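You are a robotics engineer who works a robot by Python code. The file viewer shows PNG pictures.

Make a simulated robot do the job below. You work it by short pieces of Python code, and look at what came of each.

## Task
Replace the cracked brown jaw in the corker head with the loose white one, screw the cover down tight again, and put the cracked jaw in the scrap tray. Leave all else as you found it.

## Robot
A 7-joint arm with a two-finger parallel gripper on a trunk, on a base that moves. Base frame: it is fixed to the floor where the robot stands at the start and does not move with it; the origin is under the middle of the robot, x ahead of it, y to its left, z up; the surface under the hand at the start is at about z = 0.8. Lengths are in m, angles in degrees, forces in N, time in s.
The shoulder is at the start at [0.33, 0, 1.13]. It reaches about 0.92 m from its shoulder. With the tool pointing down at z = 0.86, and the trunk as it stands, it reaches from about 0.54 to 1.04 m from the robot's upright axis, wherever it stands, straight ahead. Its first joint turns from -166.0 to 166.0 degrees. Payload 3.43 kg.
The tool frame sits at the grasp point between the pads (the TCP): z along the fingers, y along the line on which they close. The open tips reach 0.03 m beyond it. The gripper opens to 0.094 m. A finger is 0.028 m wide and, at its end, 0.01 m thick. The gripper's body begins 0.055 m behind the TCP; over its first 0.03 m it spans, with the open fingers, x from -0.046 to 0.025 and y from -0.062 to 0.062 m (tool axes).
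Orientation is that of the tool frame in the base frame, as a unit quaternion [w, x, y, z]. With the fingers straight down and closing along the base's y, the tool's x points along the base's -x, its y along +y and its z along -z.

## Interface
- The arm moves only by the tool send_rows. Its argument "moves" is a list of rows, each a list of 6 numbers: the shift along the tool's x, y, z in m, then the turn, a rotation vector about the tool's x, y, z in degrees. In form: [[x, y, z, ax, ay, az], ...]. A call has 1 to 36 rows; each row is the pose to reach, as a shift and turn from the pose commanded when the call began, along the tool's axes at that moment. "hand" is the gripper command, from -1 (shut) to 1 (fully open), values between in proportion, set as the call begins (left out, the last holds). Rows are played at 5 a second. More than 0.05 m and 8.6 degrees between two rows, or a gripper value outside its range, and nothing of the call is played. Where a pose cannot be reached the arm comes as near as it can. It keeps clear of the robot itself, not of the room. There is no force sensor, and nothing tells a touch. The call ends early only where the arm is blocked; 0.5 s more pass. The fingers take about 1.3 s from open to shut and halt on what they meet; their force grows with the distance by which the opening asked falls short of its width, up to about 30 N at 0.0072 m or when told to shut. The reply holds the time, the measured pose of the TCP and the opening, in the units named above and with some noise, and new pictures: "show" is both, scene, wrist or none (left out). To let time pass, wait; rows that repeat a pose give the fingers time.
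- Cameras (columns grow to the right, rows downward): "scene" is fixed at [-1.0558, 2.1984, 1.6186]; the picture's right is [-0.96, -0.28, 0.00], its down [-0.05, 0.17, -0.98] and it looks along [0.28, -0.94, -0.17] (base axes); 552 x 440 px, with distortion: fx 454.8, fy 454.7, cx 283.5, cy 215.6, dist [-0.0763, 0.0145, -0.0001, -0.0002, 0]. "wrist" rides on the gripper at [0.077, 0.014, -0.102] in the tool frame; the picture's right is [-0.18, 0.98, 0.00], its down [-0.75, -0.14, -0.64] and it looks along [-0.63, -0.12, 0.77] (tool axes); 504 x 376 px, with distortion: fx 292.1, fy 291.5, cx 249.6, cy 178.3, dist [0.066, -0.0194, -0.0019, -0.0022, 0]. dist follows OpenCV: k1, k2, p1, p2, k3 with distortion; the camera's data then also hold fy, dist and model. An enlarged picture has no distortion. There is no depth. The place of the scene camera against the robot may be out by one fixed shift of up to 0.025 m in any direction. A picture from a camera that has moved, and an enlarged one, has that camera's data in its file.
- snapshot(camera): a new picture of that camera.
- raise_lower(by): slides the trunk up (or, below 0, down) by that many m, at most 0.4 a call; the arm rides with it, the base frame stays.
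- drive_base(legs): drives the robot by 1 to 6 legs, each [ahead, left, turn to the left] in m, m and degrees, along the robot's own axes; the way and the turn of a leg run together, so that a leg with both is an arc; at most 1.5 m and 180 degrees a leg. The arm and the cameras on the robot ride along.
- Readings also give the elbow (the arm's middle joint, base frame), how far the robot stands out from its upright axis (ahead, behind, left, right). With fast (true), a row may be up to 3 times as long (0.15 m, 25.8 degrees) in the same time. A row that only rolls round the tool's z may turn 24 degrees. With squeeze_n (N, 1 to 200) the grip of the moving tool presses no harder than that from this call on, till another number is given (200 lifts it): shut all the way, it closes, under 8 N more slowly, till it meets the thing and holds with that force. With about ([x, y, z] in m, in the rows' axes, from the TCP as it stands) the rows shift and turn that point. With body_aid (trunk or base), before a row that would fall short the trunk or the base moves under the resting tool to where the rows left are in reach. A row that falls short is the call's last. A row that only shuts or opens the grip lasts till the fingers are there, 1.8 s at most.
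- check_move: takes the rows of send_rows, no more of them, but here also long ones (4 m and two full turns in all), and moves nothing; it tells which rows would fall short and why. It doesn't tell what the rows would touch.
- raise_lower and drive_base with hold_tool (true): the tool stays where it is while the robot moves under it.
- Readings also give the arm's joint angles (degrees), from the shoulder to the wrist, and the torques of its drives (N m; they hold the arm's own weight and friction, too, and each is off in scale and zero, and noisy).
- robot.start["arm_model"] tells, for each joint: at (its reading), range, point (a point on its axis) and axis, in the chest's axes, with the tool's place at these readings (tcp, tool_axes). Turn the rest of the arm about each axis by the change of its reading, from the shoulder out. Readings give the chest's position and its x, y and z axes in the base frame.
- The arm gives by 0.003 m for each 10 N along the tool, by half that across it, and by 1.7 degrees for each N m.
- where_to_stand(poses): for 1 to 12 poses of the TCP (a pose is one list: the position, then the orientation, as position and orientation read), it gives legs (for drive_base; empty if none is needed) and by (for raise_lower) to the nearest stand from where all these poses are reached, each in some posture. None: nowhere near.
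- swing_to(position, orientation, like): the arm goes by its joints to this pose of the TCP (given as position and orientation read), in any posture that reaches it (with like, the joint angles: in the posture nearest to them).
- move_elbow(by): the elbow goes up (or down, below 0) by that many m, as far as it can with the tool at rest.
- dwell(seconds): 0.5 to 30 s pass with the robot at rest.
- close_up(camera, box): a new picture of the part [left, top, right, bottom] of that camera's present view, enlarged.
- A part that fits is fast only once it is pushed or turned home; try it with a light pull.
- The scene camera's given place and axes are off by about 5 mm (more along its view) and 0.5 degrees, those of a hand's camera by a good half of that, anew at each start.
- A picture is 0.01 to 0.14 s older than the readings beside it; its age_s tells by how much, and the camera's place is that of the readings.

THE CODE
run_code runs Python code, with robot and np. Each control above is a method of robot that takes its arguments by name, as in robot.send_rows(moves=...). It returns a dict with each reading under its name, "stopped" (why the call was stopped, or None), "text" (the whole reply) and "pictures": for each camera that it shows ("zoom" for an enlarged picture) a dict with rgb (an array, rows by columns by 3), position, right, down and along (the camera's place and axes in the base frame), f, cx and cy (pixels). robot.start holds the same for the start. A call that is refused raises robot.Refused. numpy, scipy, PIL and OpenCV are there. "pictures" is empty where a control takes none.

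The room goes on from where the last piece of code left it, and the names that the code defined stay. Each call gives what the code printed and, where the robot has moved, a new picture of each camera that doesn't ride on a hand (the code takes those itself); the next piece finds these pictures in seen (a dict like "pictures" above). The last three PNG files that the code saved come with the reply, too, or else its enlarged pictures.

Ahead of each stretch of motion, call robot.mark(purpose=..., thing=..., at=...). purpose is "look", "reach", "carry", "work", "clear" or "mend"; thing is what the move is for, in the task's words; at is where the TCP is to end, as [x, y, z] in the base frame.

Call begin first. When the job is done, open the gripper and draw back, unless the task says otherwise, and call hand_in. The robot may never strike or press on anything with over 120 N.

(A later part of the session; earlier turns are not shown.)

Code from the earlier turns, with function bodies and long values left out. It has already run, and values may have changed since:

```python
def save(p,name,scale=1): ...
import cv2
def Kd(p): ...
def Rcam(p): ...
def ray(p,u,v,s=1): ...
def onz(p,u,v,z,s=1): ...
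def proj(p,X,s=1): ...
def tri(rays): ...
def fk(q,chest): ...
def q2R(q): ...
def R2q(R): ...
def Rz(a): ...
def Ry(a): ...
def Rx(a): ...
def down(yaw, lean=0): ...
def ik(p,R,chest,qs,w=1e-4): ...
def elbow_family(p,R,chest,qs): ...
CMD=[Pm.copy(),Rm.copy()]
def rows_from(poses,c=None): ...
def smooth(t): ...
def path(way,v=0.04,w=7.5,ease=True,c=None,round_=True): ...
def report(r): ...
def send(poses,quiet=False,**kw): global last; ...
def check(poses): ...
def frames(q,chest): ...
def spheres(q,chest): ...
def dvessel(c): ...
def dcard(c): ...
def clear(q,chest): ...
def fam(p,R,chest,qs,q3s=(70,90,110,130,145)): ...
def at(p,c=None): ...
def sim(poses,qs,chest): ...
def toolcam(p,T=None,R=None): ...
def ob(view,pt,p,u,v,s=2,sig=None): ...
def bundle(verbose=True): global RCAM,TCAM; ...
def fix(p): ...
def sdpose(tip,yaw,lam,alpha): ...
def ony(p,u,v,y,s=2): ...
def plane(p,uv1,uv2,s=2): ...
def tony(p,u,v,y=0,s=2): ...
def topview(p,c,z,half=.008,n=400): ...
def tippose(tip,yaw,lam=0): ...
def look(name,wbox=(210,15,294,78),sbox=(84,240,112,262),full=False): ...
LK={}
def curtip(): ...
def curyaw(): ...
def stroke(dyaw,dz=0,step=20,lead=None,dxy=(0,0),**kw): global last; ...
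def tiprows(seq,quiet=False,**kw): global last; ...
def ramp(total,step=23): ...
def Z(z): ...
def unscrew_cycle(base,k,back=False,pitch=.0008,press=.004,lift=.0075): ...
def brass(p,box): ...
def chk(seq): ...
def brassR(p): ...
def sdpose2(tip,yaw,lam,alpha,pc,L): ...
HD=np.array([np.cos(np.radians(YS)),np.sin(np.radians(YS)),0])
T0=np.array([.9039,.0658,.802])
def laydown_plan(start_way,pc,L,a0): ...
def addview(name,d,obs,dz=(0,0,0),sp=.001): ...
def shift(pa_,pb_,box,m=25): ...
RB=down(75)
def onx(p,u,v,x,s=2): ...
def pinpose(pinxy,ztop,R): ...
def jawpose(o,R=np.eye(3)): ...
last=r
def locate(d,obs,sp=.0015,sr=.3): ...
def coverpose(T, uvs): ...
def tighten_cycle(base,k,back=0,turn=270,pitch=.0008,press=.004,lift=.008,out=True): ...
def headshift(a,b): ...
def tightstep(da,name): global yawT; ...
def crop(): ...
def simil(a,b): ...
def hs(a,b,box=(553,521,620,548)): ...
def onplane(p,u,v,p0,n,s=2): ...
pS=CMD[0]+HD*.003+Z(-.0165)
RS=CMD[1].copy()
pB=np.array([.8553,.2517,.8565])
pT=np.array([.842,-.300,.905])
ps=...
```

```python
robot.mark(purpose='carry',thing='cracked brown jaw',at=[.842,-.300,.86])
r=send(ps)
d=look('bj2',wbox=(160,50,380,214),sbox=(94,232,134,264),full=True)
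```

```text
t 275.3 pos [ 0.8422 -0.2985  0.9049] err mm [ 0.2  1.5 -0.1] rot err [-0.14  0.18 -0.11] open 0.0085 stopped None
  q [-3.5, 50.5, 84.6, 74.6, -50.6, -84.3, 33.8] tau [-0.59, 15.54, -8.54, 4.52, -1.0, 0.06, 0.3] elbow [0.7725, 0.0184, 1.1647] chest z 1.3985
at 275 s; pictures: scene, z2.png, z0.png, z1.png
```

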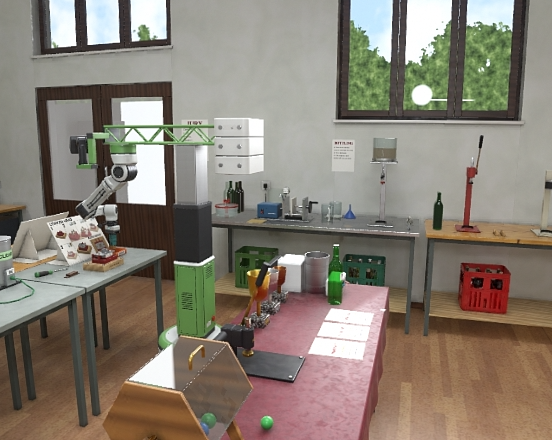

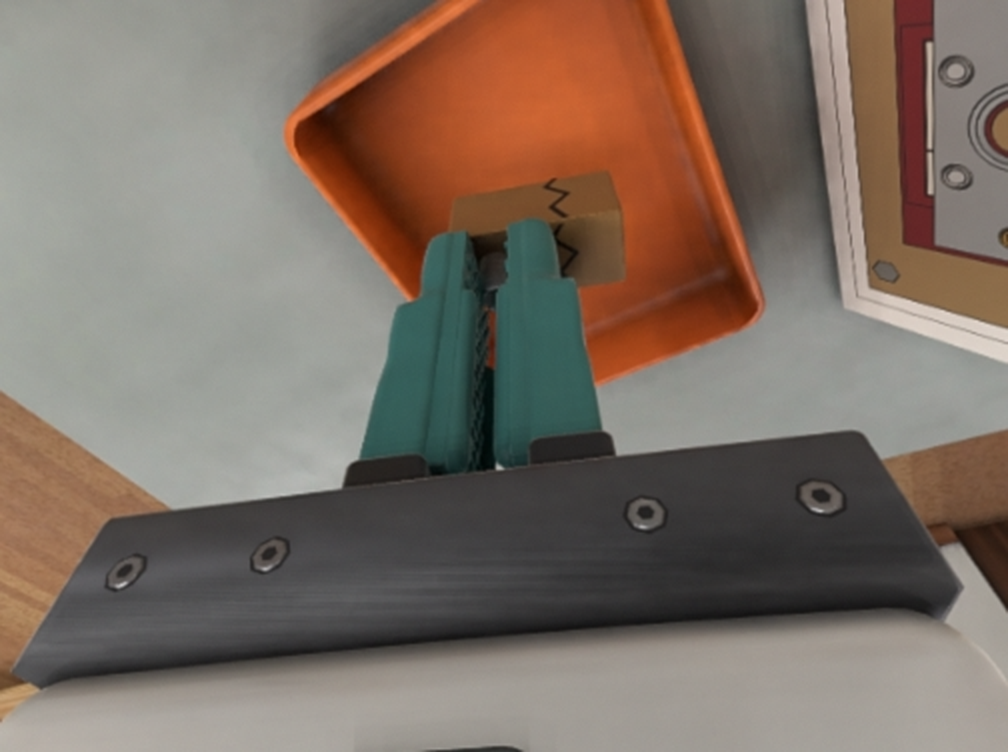

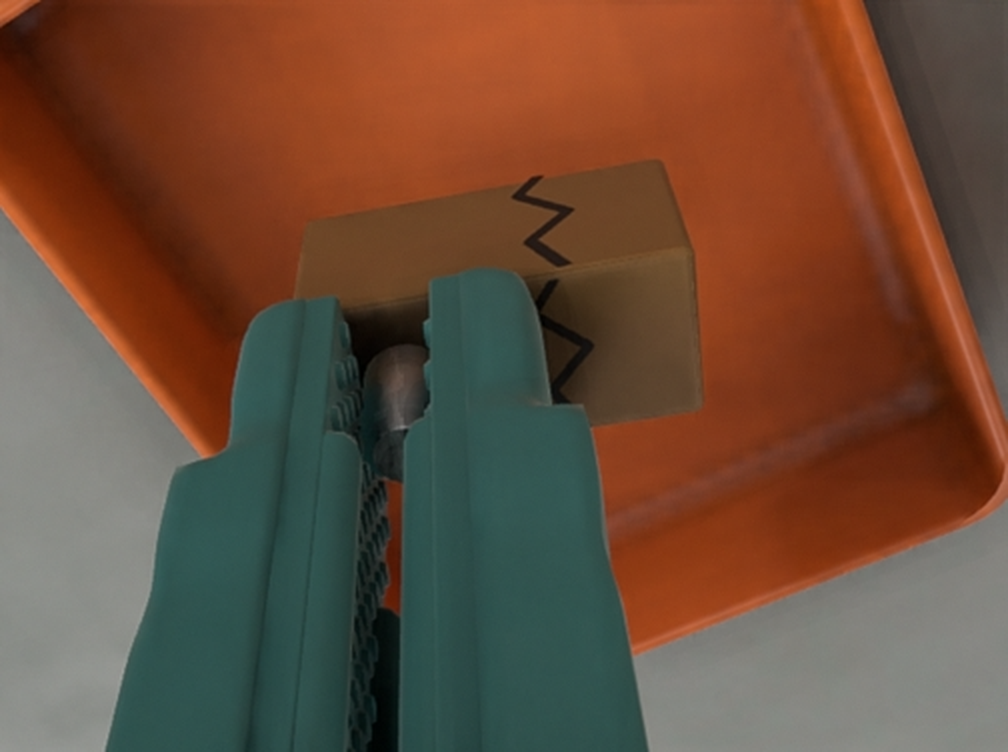

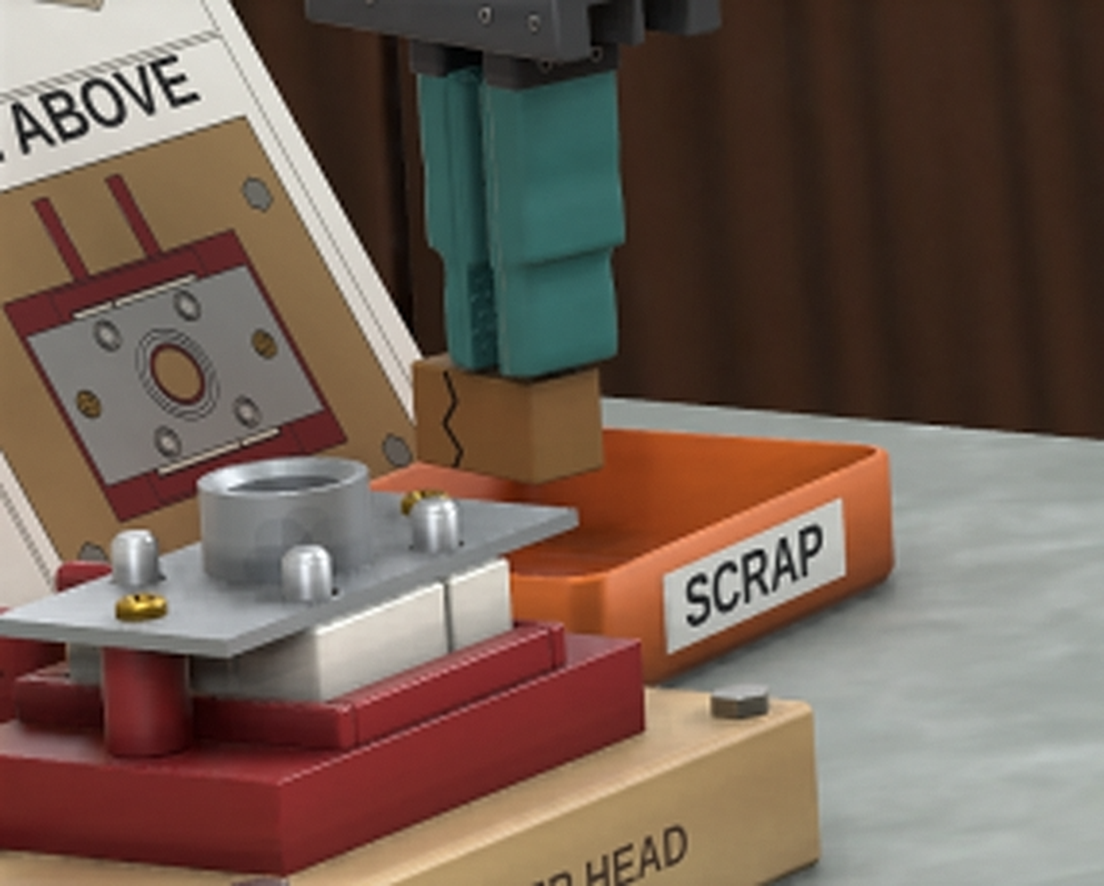

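```python
F=at(LK['bj2']['f']); S=fix(LK['bj2']['s']); W=at(LK['bj2']['w'])
print('near-left rim',tri([ray(F,289,132,2),ray(S,592,577,2)]))
print('far-right rim',tri([ray(F,760,315,2),ray(S,520,426,2)]))
for z in (.828,):
    print([onz(F,u,v,z,2).round(3) for u,v in ((289,132),(760,315),(600,382),(410,295),(660,0),(450,0))])
for z in (.802,.804,.806):
    print(z,'floor corner',onz(W,935,395,z,2).round(4),onz(W,28,25,z,2).round(4))
print('floor corner tri',tri([ray(W,935,395,2),ray(S,530,535,2)]))
```

```text
near-left rim (array([ 0.7957, -0.2552,  0.8325]), [0.00053, 0.00053])
far-right rim (array([ 0.9082, -0.3797,  0.8327]), [0.00034, 0.00034])
[array([ 0.794, -0.256,  0.828]), array([ 0.909, -0.384,  0.828]), array([ 0.844, -0.391,  0.828]), array([ 0.796, -0.32 ,  0.828]), array([ 0.903, -0.27 ,  0.828]), array([ 0.853, -0.247,  0.828])]
0.802 floor corner [ 0.9057 -0.3803  0.802 ] [ 0.799  -0.2596  0.802 ]
0.804 floor corner [ 0.9054 -0.3788  0.804 ] [ 0.7998 -0.2593  0.804 ]
0.806 floor corner [ 0.9051 -0.3773  0.806 ] [ 0.8006 -0.259   0.806 ]
floor corner tri (array([ 0.9056, -0.3779,  0.8046]), [0.00049, 0.00049])
at 275 s; pictures: none, as the robot has not moved
```

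```python
pE=np.array([.842,-.310,.8597])
robot.mark(purpose='carry',thing='cracked brown jaw',at=[float(v) for v in pE])
r=send([(np.array([.842,-.304,.893]),RB),(np.array([.842,-.309,.874]),RB),(pE+Z(.004),RB),(pE,RB)])
d=look('bj3',wbox=(160,50,380,214),sbox=(94,232,134,264))
robot.mark(purpose='clear',thing='cracked brown jaw',at=[.80,-.22,1.03])
r=send([(pE,RB)],hand=-0.45)
d=look('bj4',wbox=(160,50,380,214),sbox=(94,232,134,264),full=True)
save(LK['bj3']['w'],'z1.png',2)
```

```text
t 276.3 pos [ 0.8411 -0.3101  0.8614] err mm [-0.9 -0.1  1.7] rot err [-0.14  0.18 -0.11] open 0.0085 stopped None
  q [0.5, 48.0, 83.4, 66.2, -48.9, -78.9, 36.6] tau [0.44, 13.77, -6.69, 3.32, -0.59, 0.41, 0.23] elbow [0.761, 0.0005, 1.1532] chest z 1.3987
t 277.1 pos [ 0.8414 -0.3095  0.86  ] err mm [-0.6  0.5  0.3] rot err [-0.07  0.09 -0.11] open 0.0253 stopped None
  q [0.7, 47.9, 83.4, 65.9, -48.8, -78.7, 36.7] tau [-0.47, 14.28, -6.99, 3.94, -0.89, -0.05, 0.24] elbow [0.7591, -0.0018, 1.1542] chest z 1.3984
at 277 s; pictures: scene, z2.png, z0.png, z1.png
```

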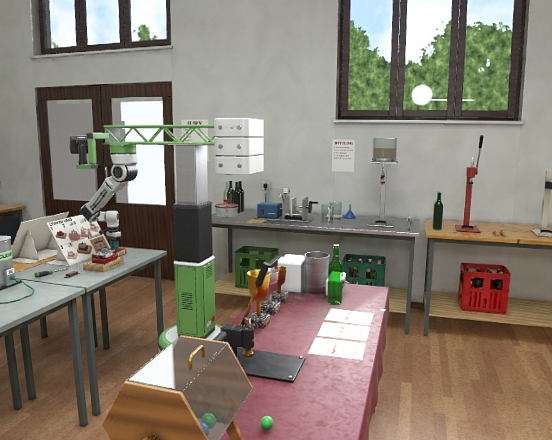

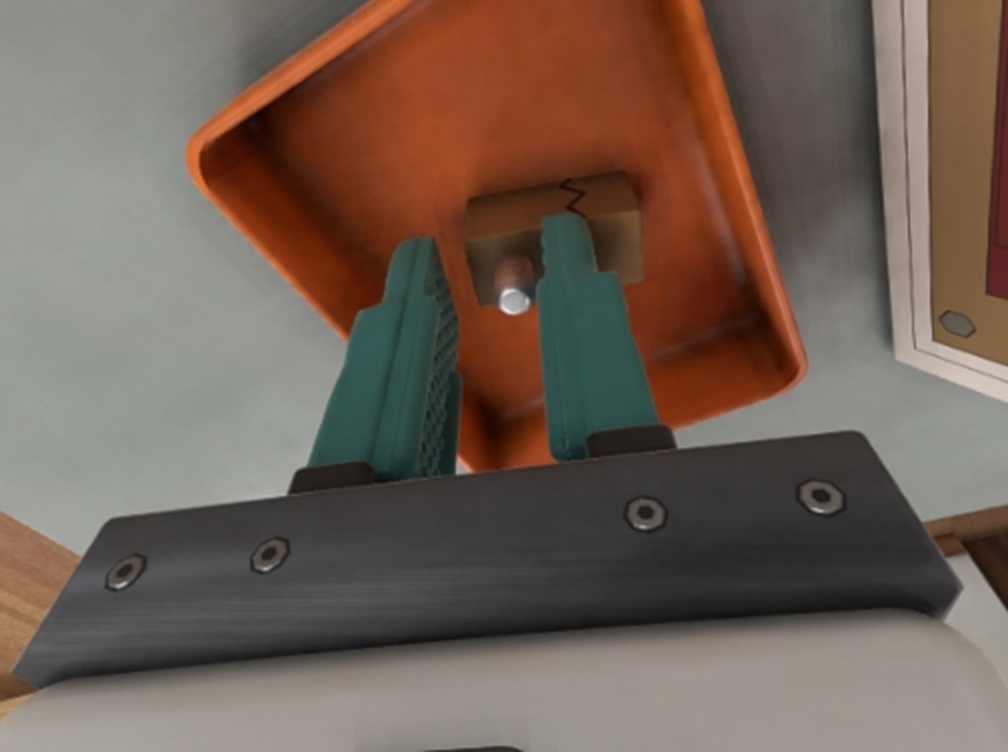

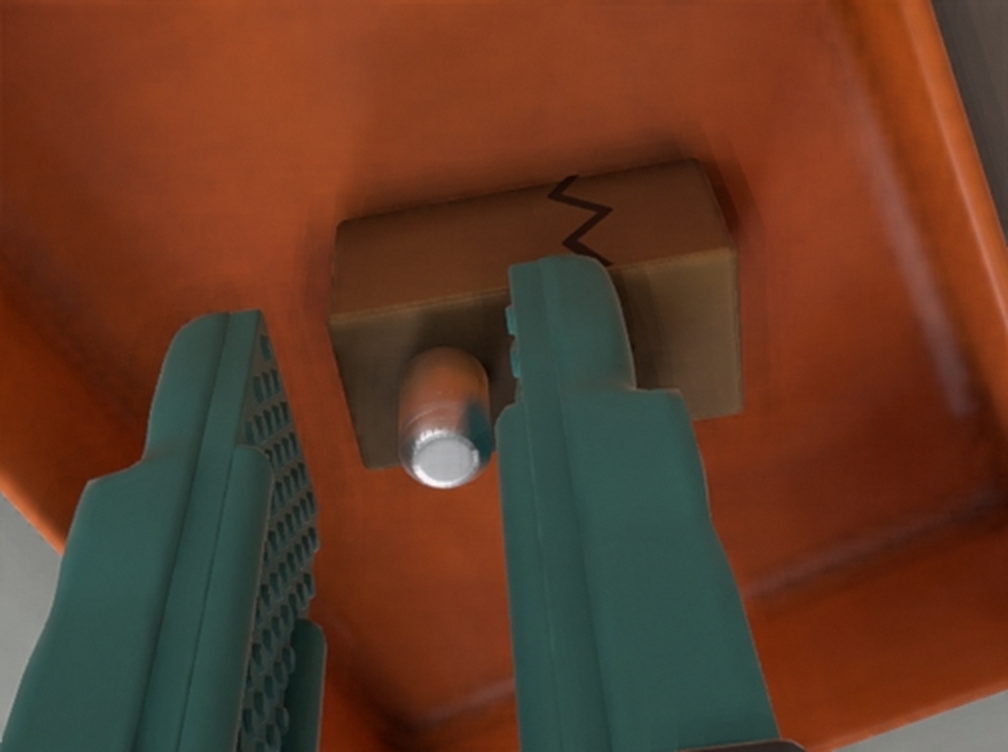

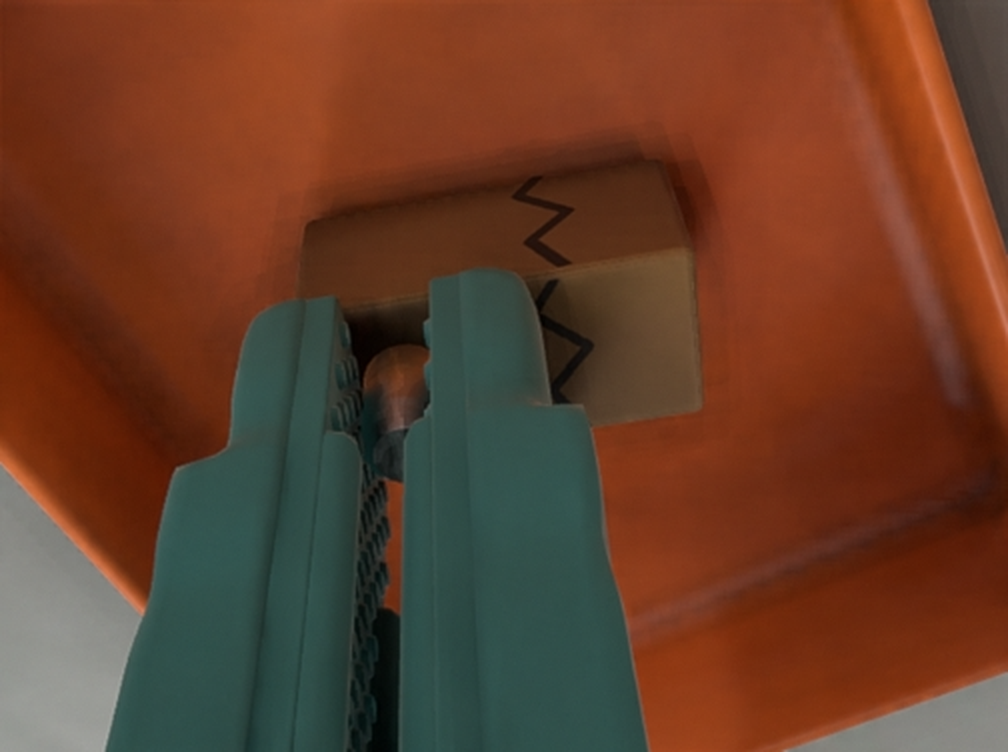

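```python
pF=np.array([.76,-.26,1.05])
ps=path([(pE+Z(.04),RB),(pE+np.array([-.025,.015,.12]),RB),(pF,RB)],v=.04)
o=sim(ps,np.array(last['joint angles']),np.array(last['chest position']))
check(ps)
robot.mark(purpose='clear',thing='cracked brown jaw',at=[float(v) for v in pF])
r=send(ps,hand=1)
save(robot.snapshot(camera='wrist')['pictures']['wrist'],'z0.png',2)
save(robot.close_up(camera='scene',box=[80,232,132,274])['pictures']['zoom'],'z1.png',2)
save(robot.close_up(camera='scene',box=[0,190,150,310])['pictures']['zoom'],'z2.png',2)
```

```text
min vessel (0.307, 'elbow') min card (0.102, 'body') err 0.0 end q [ -11.   55.   83.  107.  -57. -105.   16.]
every row is in reach
t 279.1 pos [ 0.7609 -0.2595  1.0497] err mm [ 0.9  0.5 -0.3] rot err [ 0.07 -0.09 -0.11] open 0.0937 stopped None
  q [-11.2, 60.1, 87.9, 106.5, -61.6, -100.0, 12.7] tau [0.37, 13.42, -9.95, 2.19, -1.2, -0.11, 0.34] elbow [0.8045, 0.0677, 1.2166] chest z 1.3986
at 279 s; pictures: scene, z0.png, z1.png, z2.png
```

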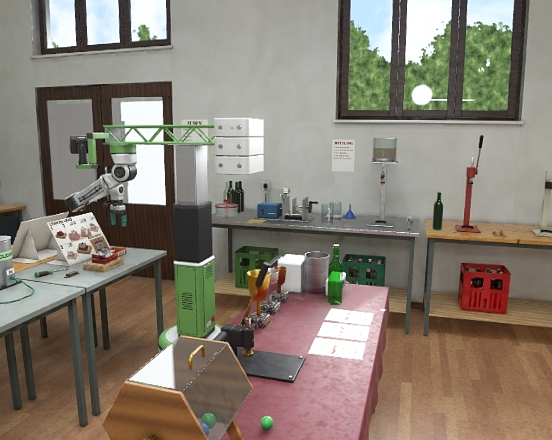

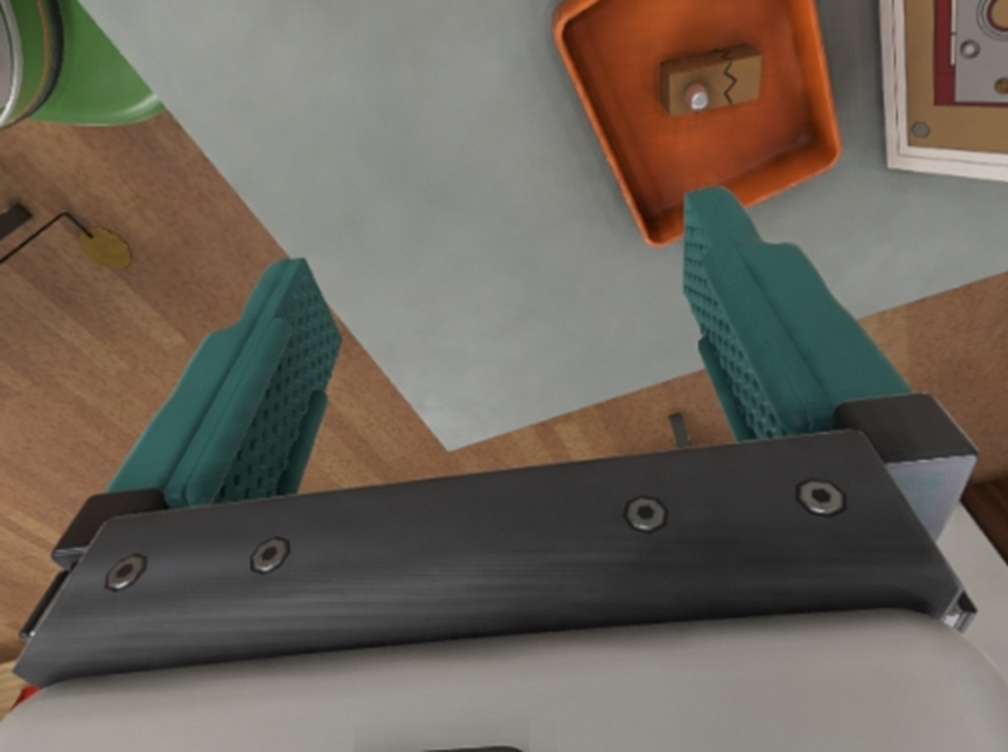

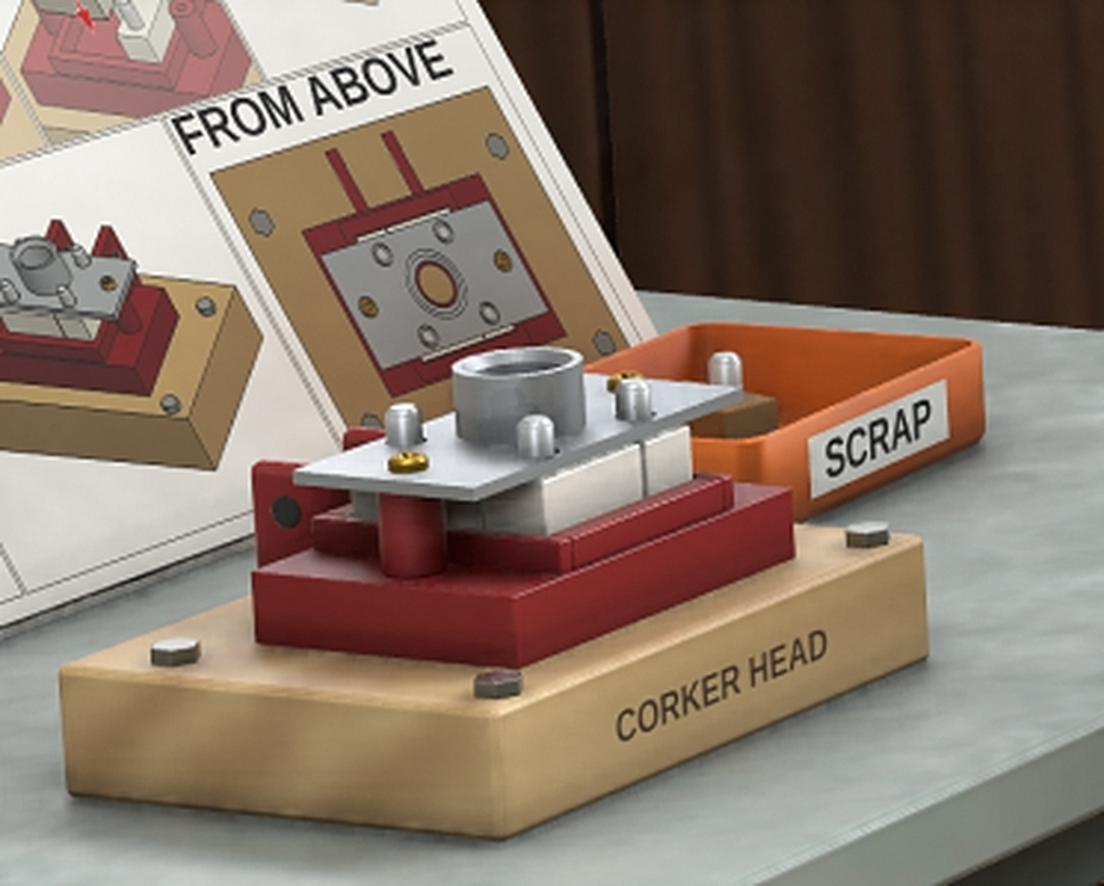

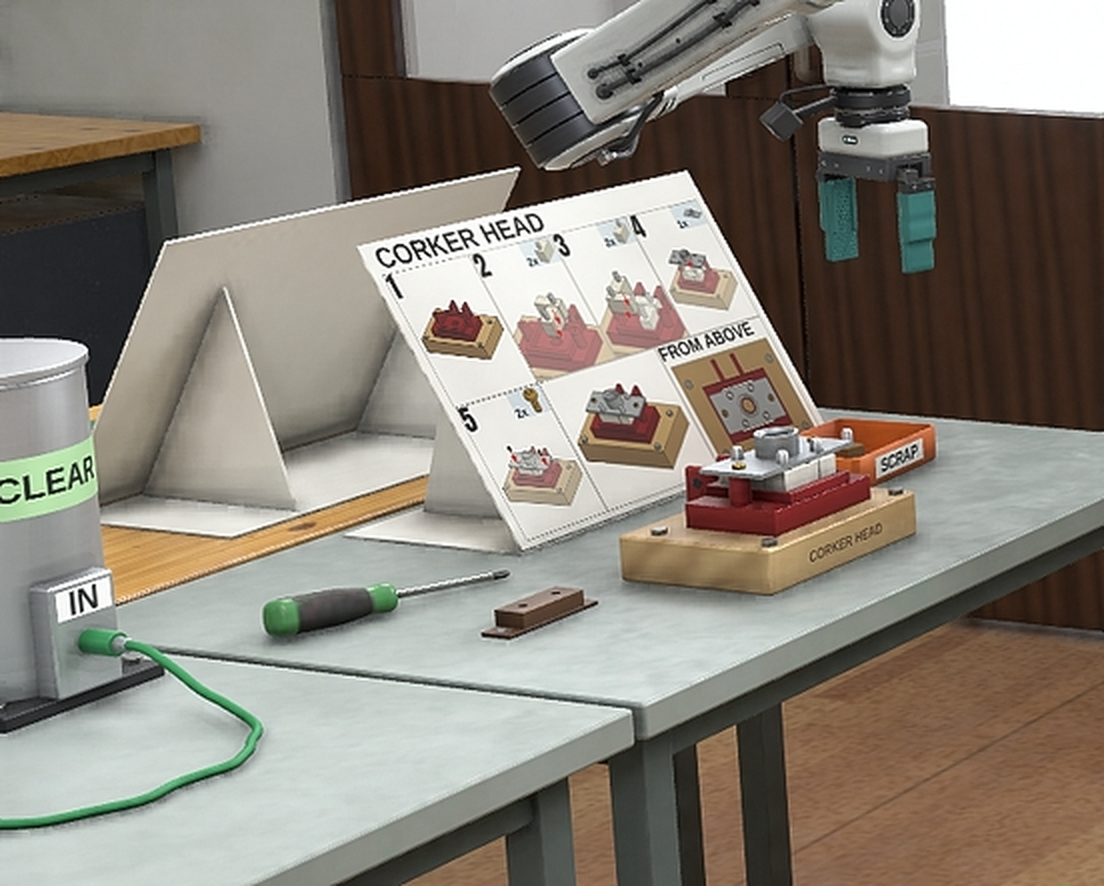

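```python
from PIL import Image
a=robot.start['pictures']['scene']['rgb']; b=robot.snapshot(camera='scene')['pictures']['scene']['rgb']
df=np.abs(a.astype(int)-b.astype(int)).max(2).clip(0,85).astype(np.uint8)*3
Image.fromarray(cv2.resize(df,None,fx=2,fy=2)).save('z0.png')
cr=lambda im: cv2.resize(im[200:320,0:150],None,fx=4,fy=4,interpolation=cv2.INTER_CUBIC)
Image.fromarray(np.hstack([cr(a),cr(b)])).save('z1.png')
S=fix(robot.close_up(camera='scene',box=[20,245,80,293])['pictures']['zoom']); save(S,'z2.png',2)
print('tip',onz(S,878,436,.804,2).round(4),'butt',onz(S,312,545,.8155,2).round(4),'first tip',T0)
```

```text
tip [0.9027 0.0664 0.804 ] butt [0.9575 0.2512 0.8155] first tip [0.9039 0.0658 0.802 ]
at 279 s; pictures: z0.png, z1.png, z2.png
```

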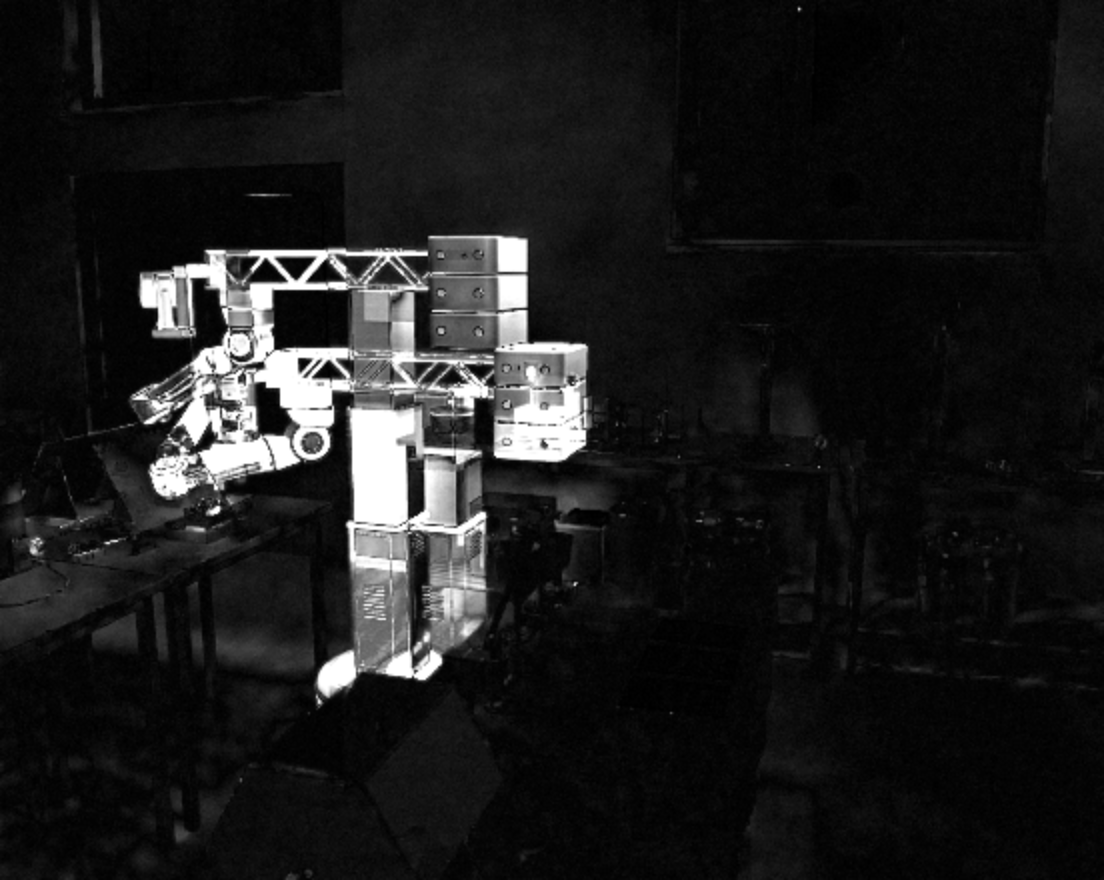

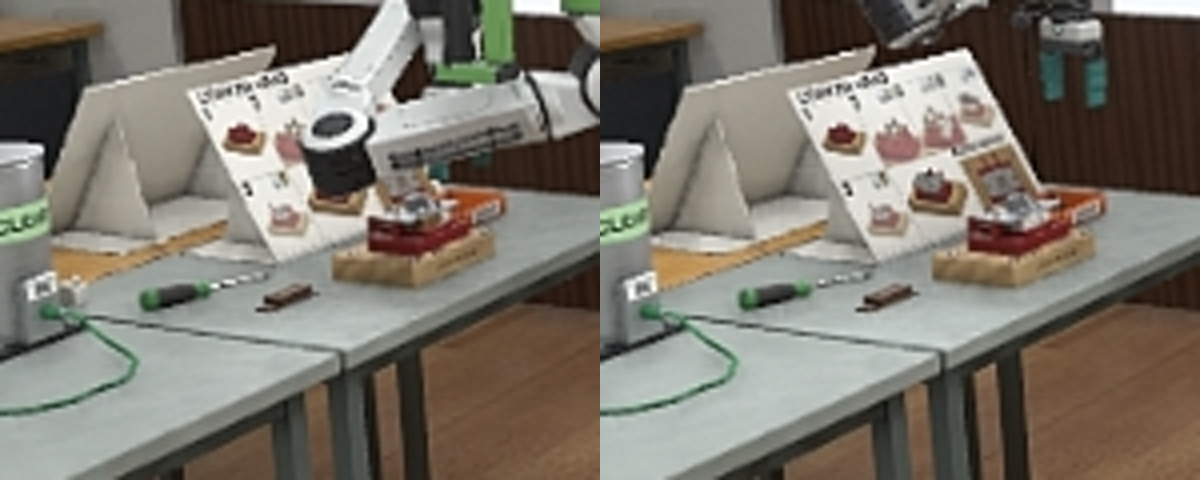

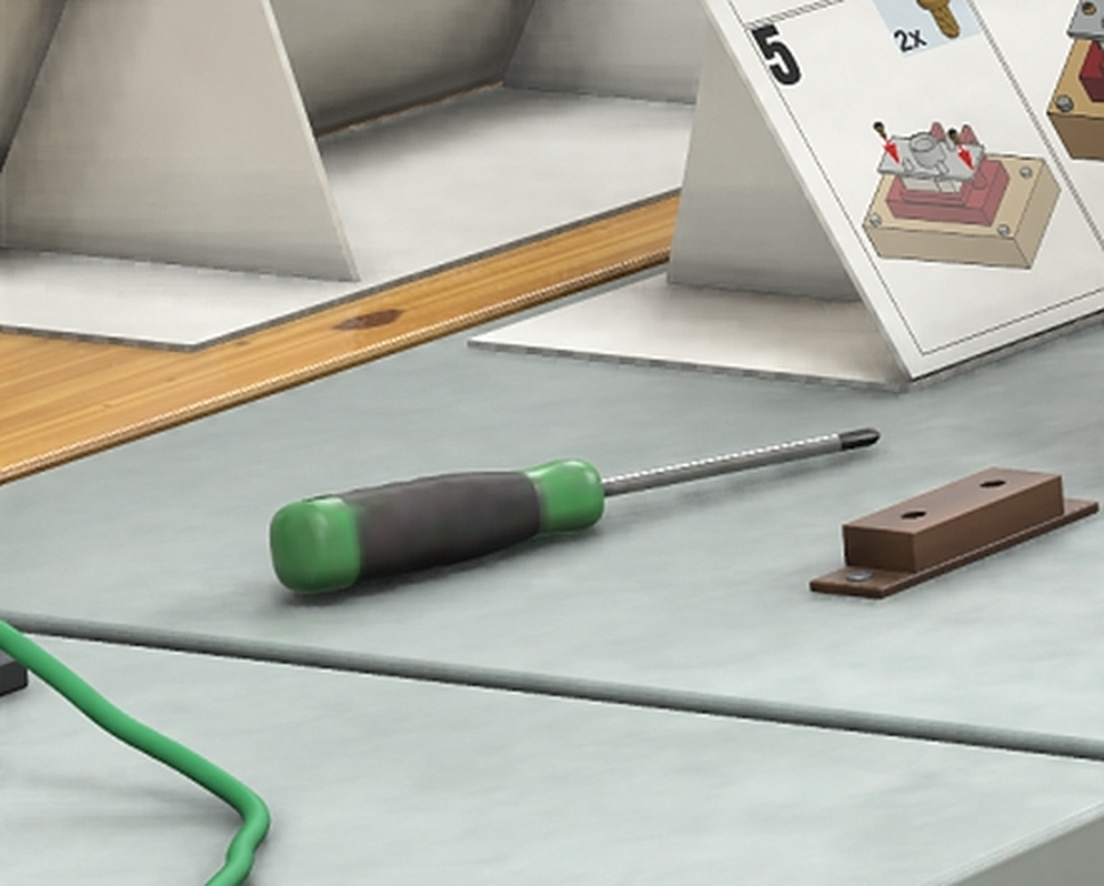

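Request:
hand_in()

```text
Handed in.
```

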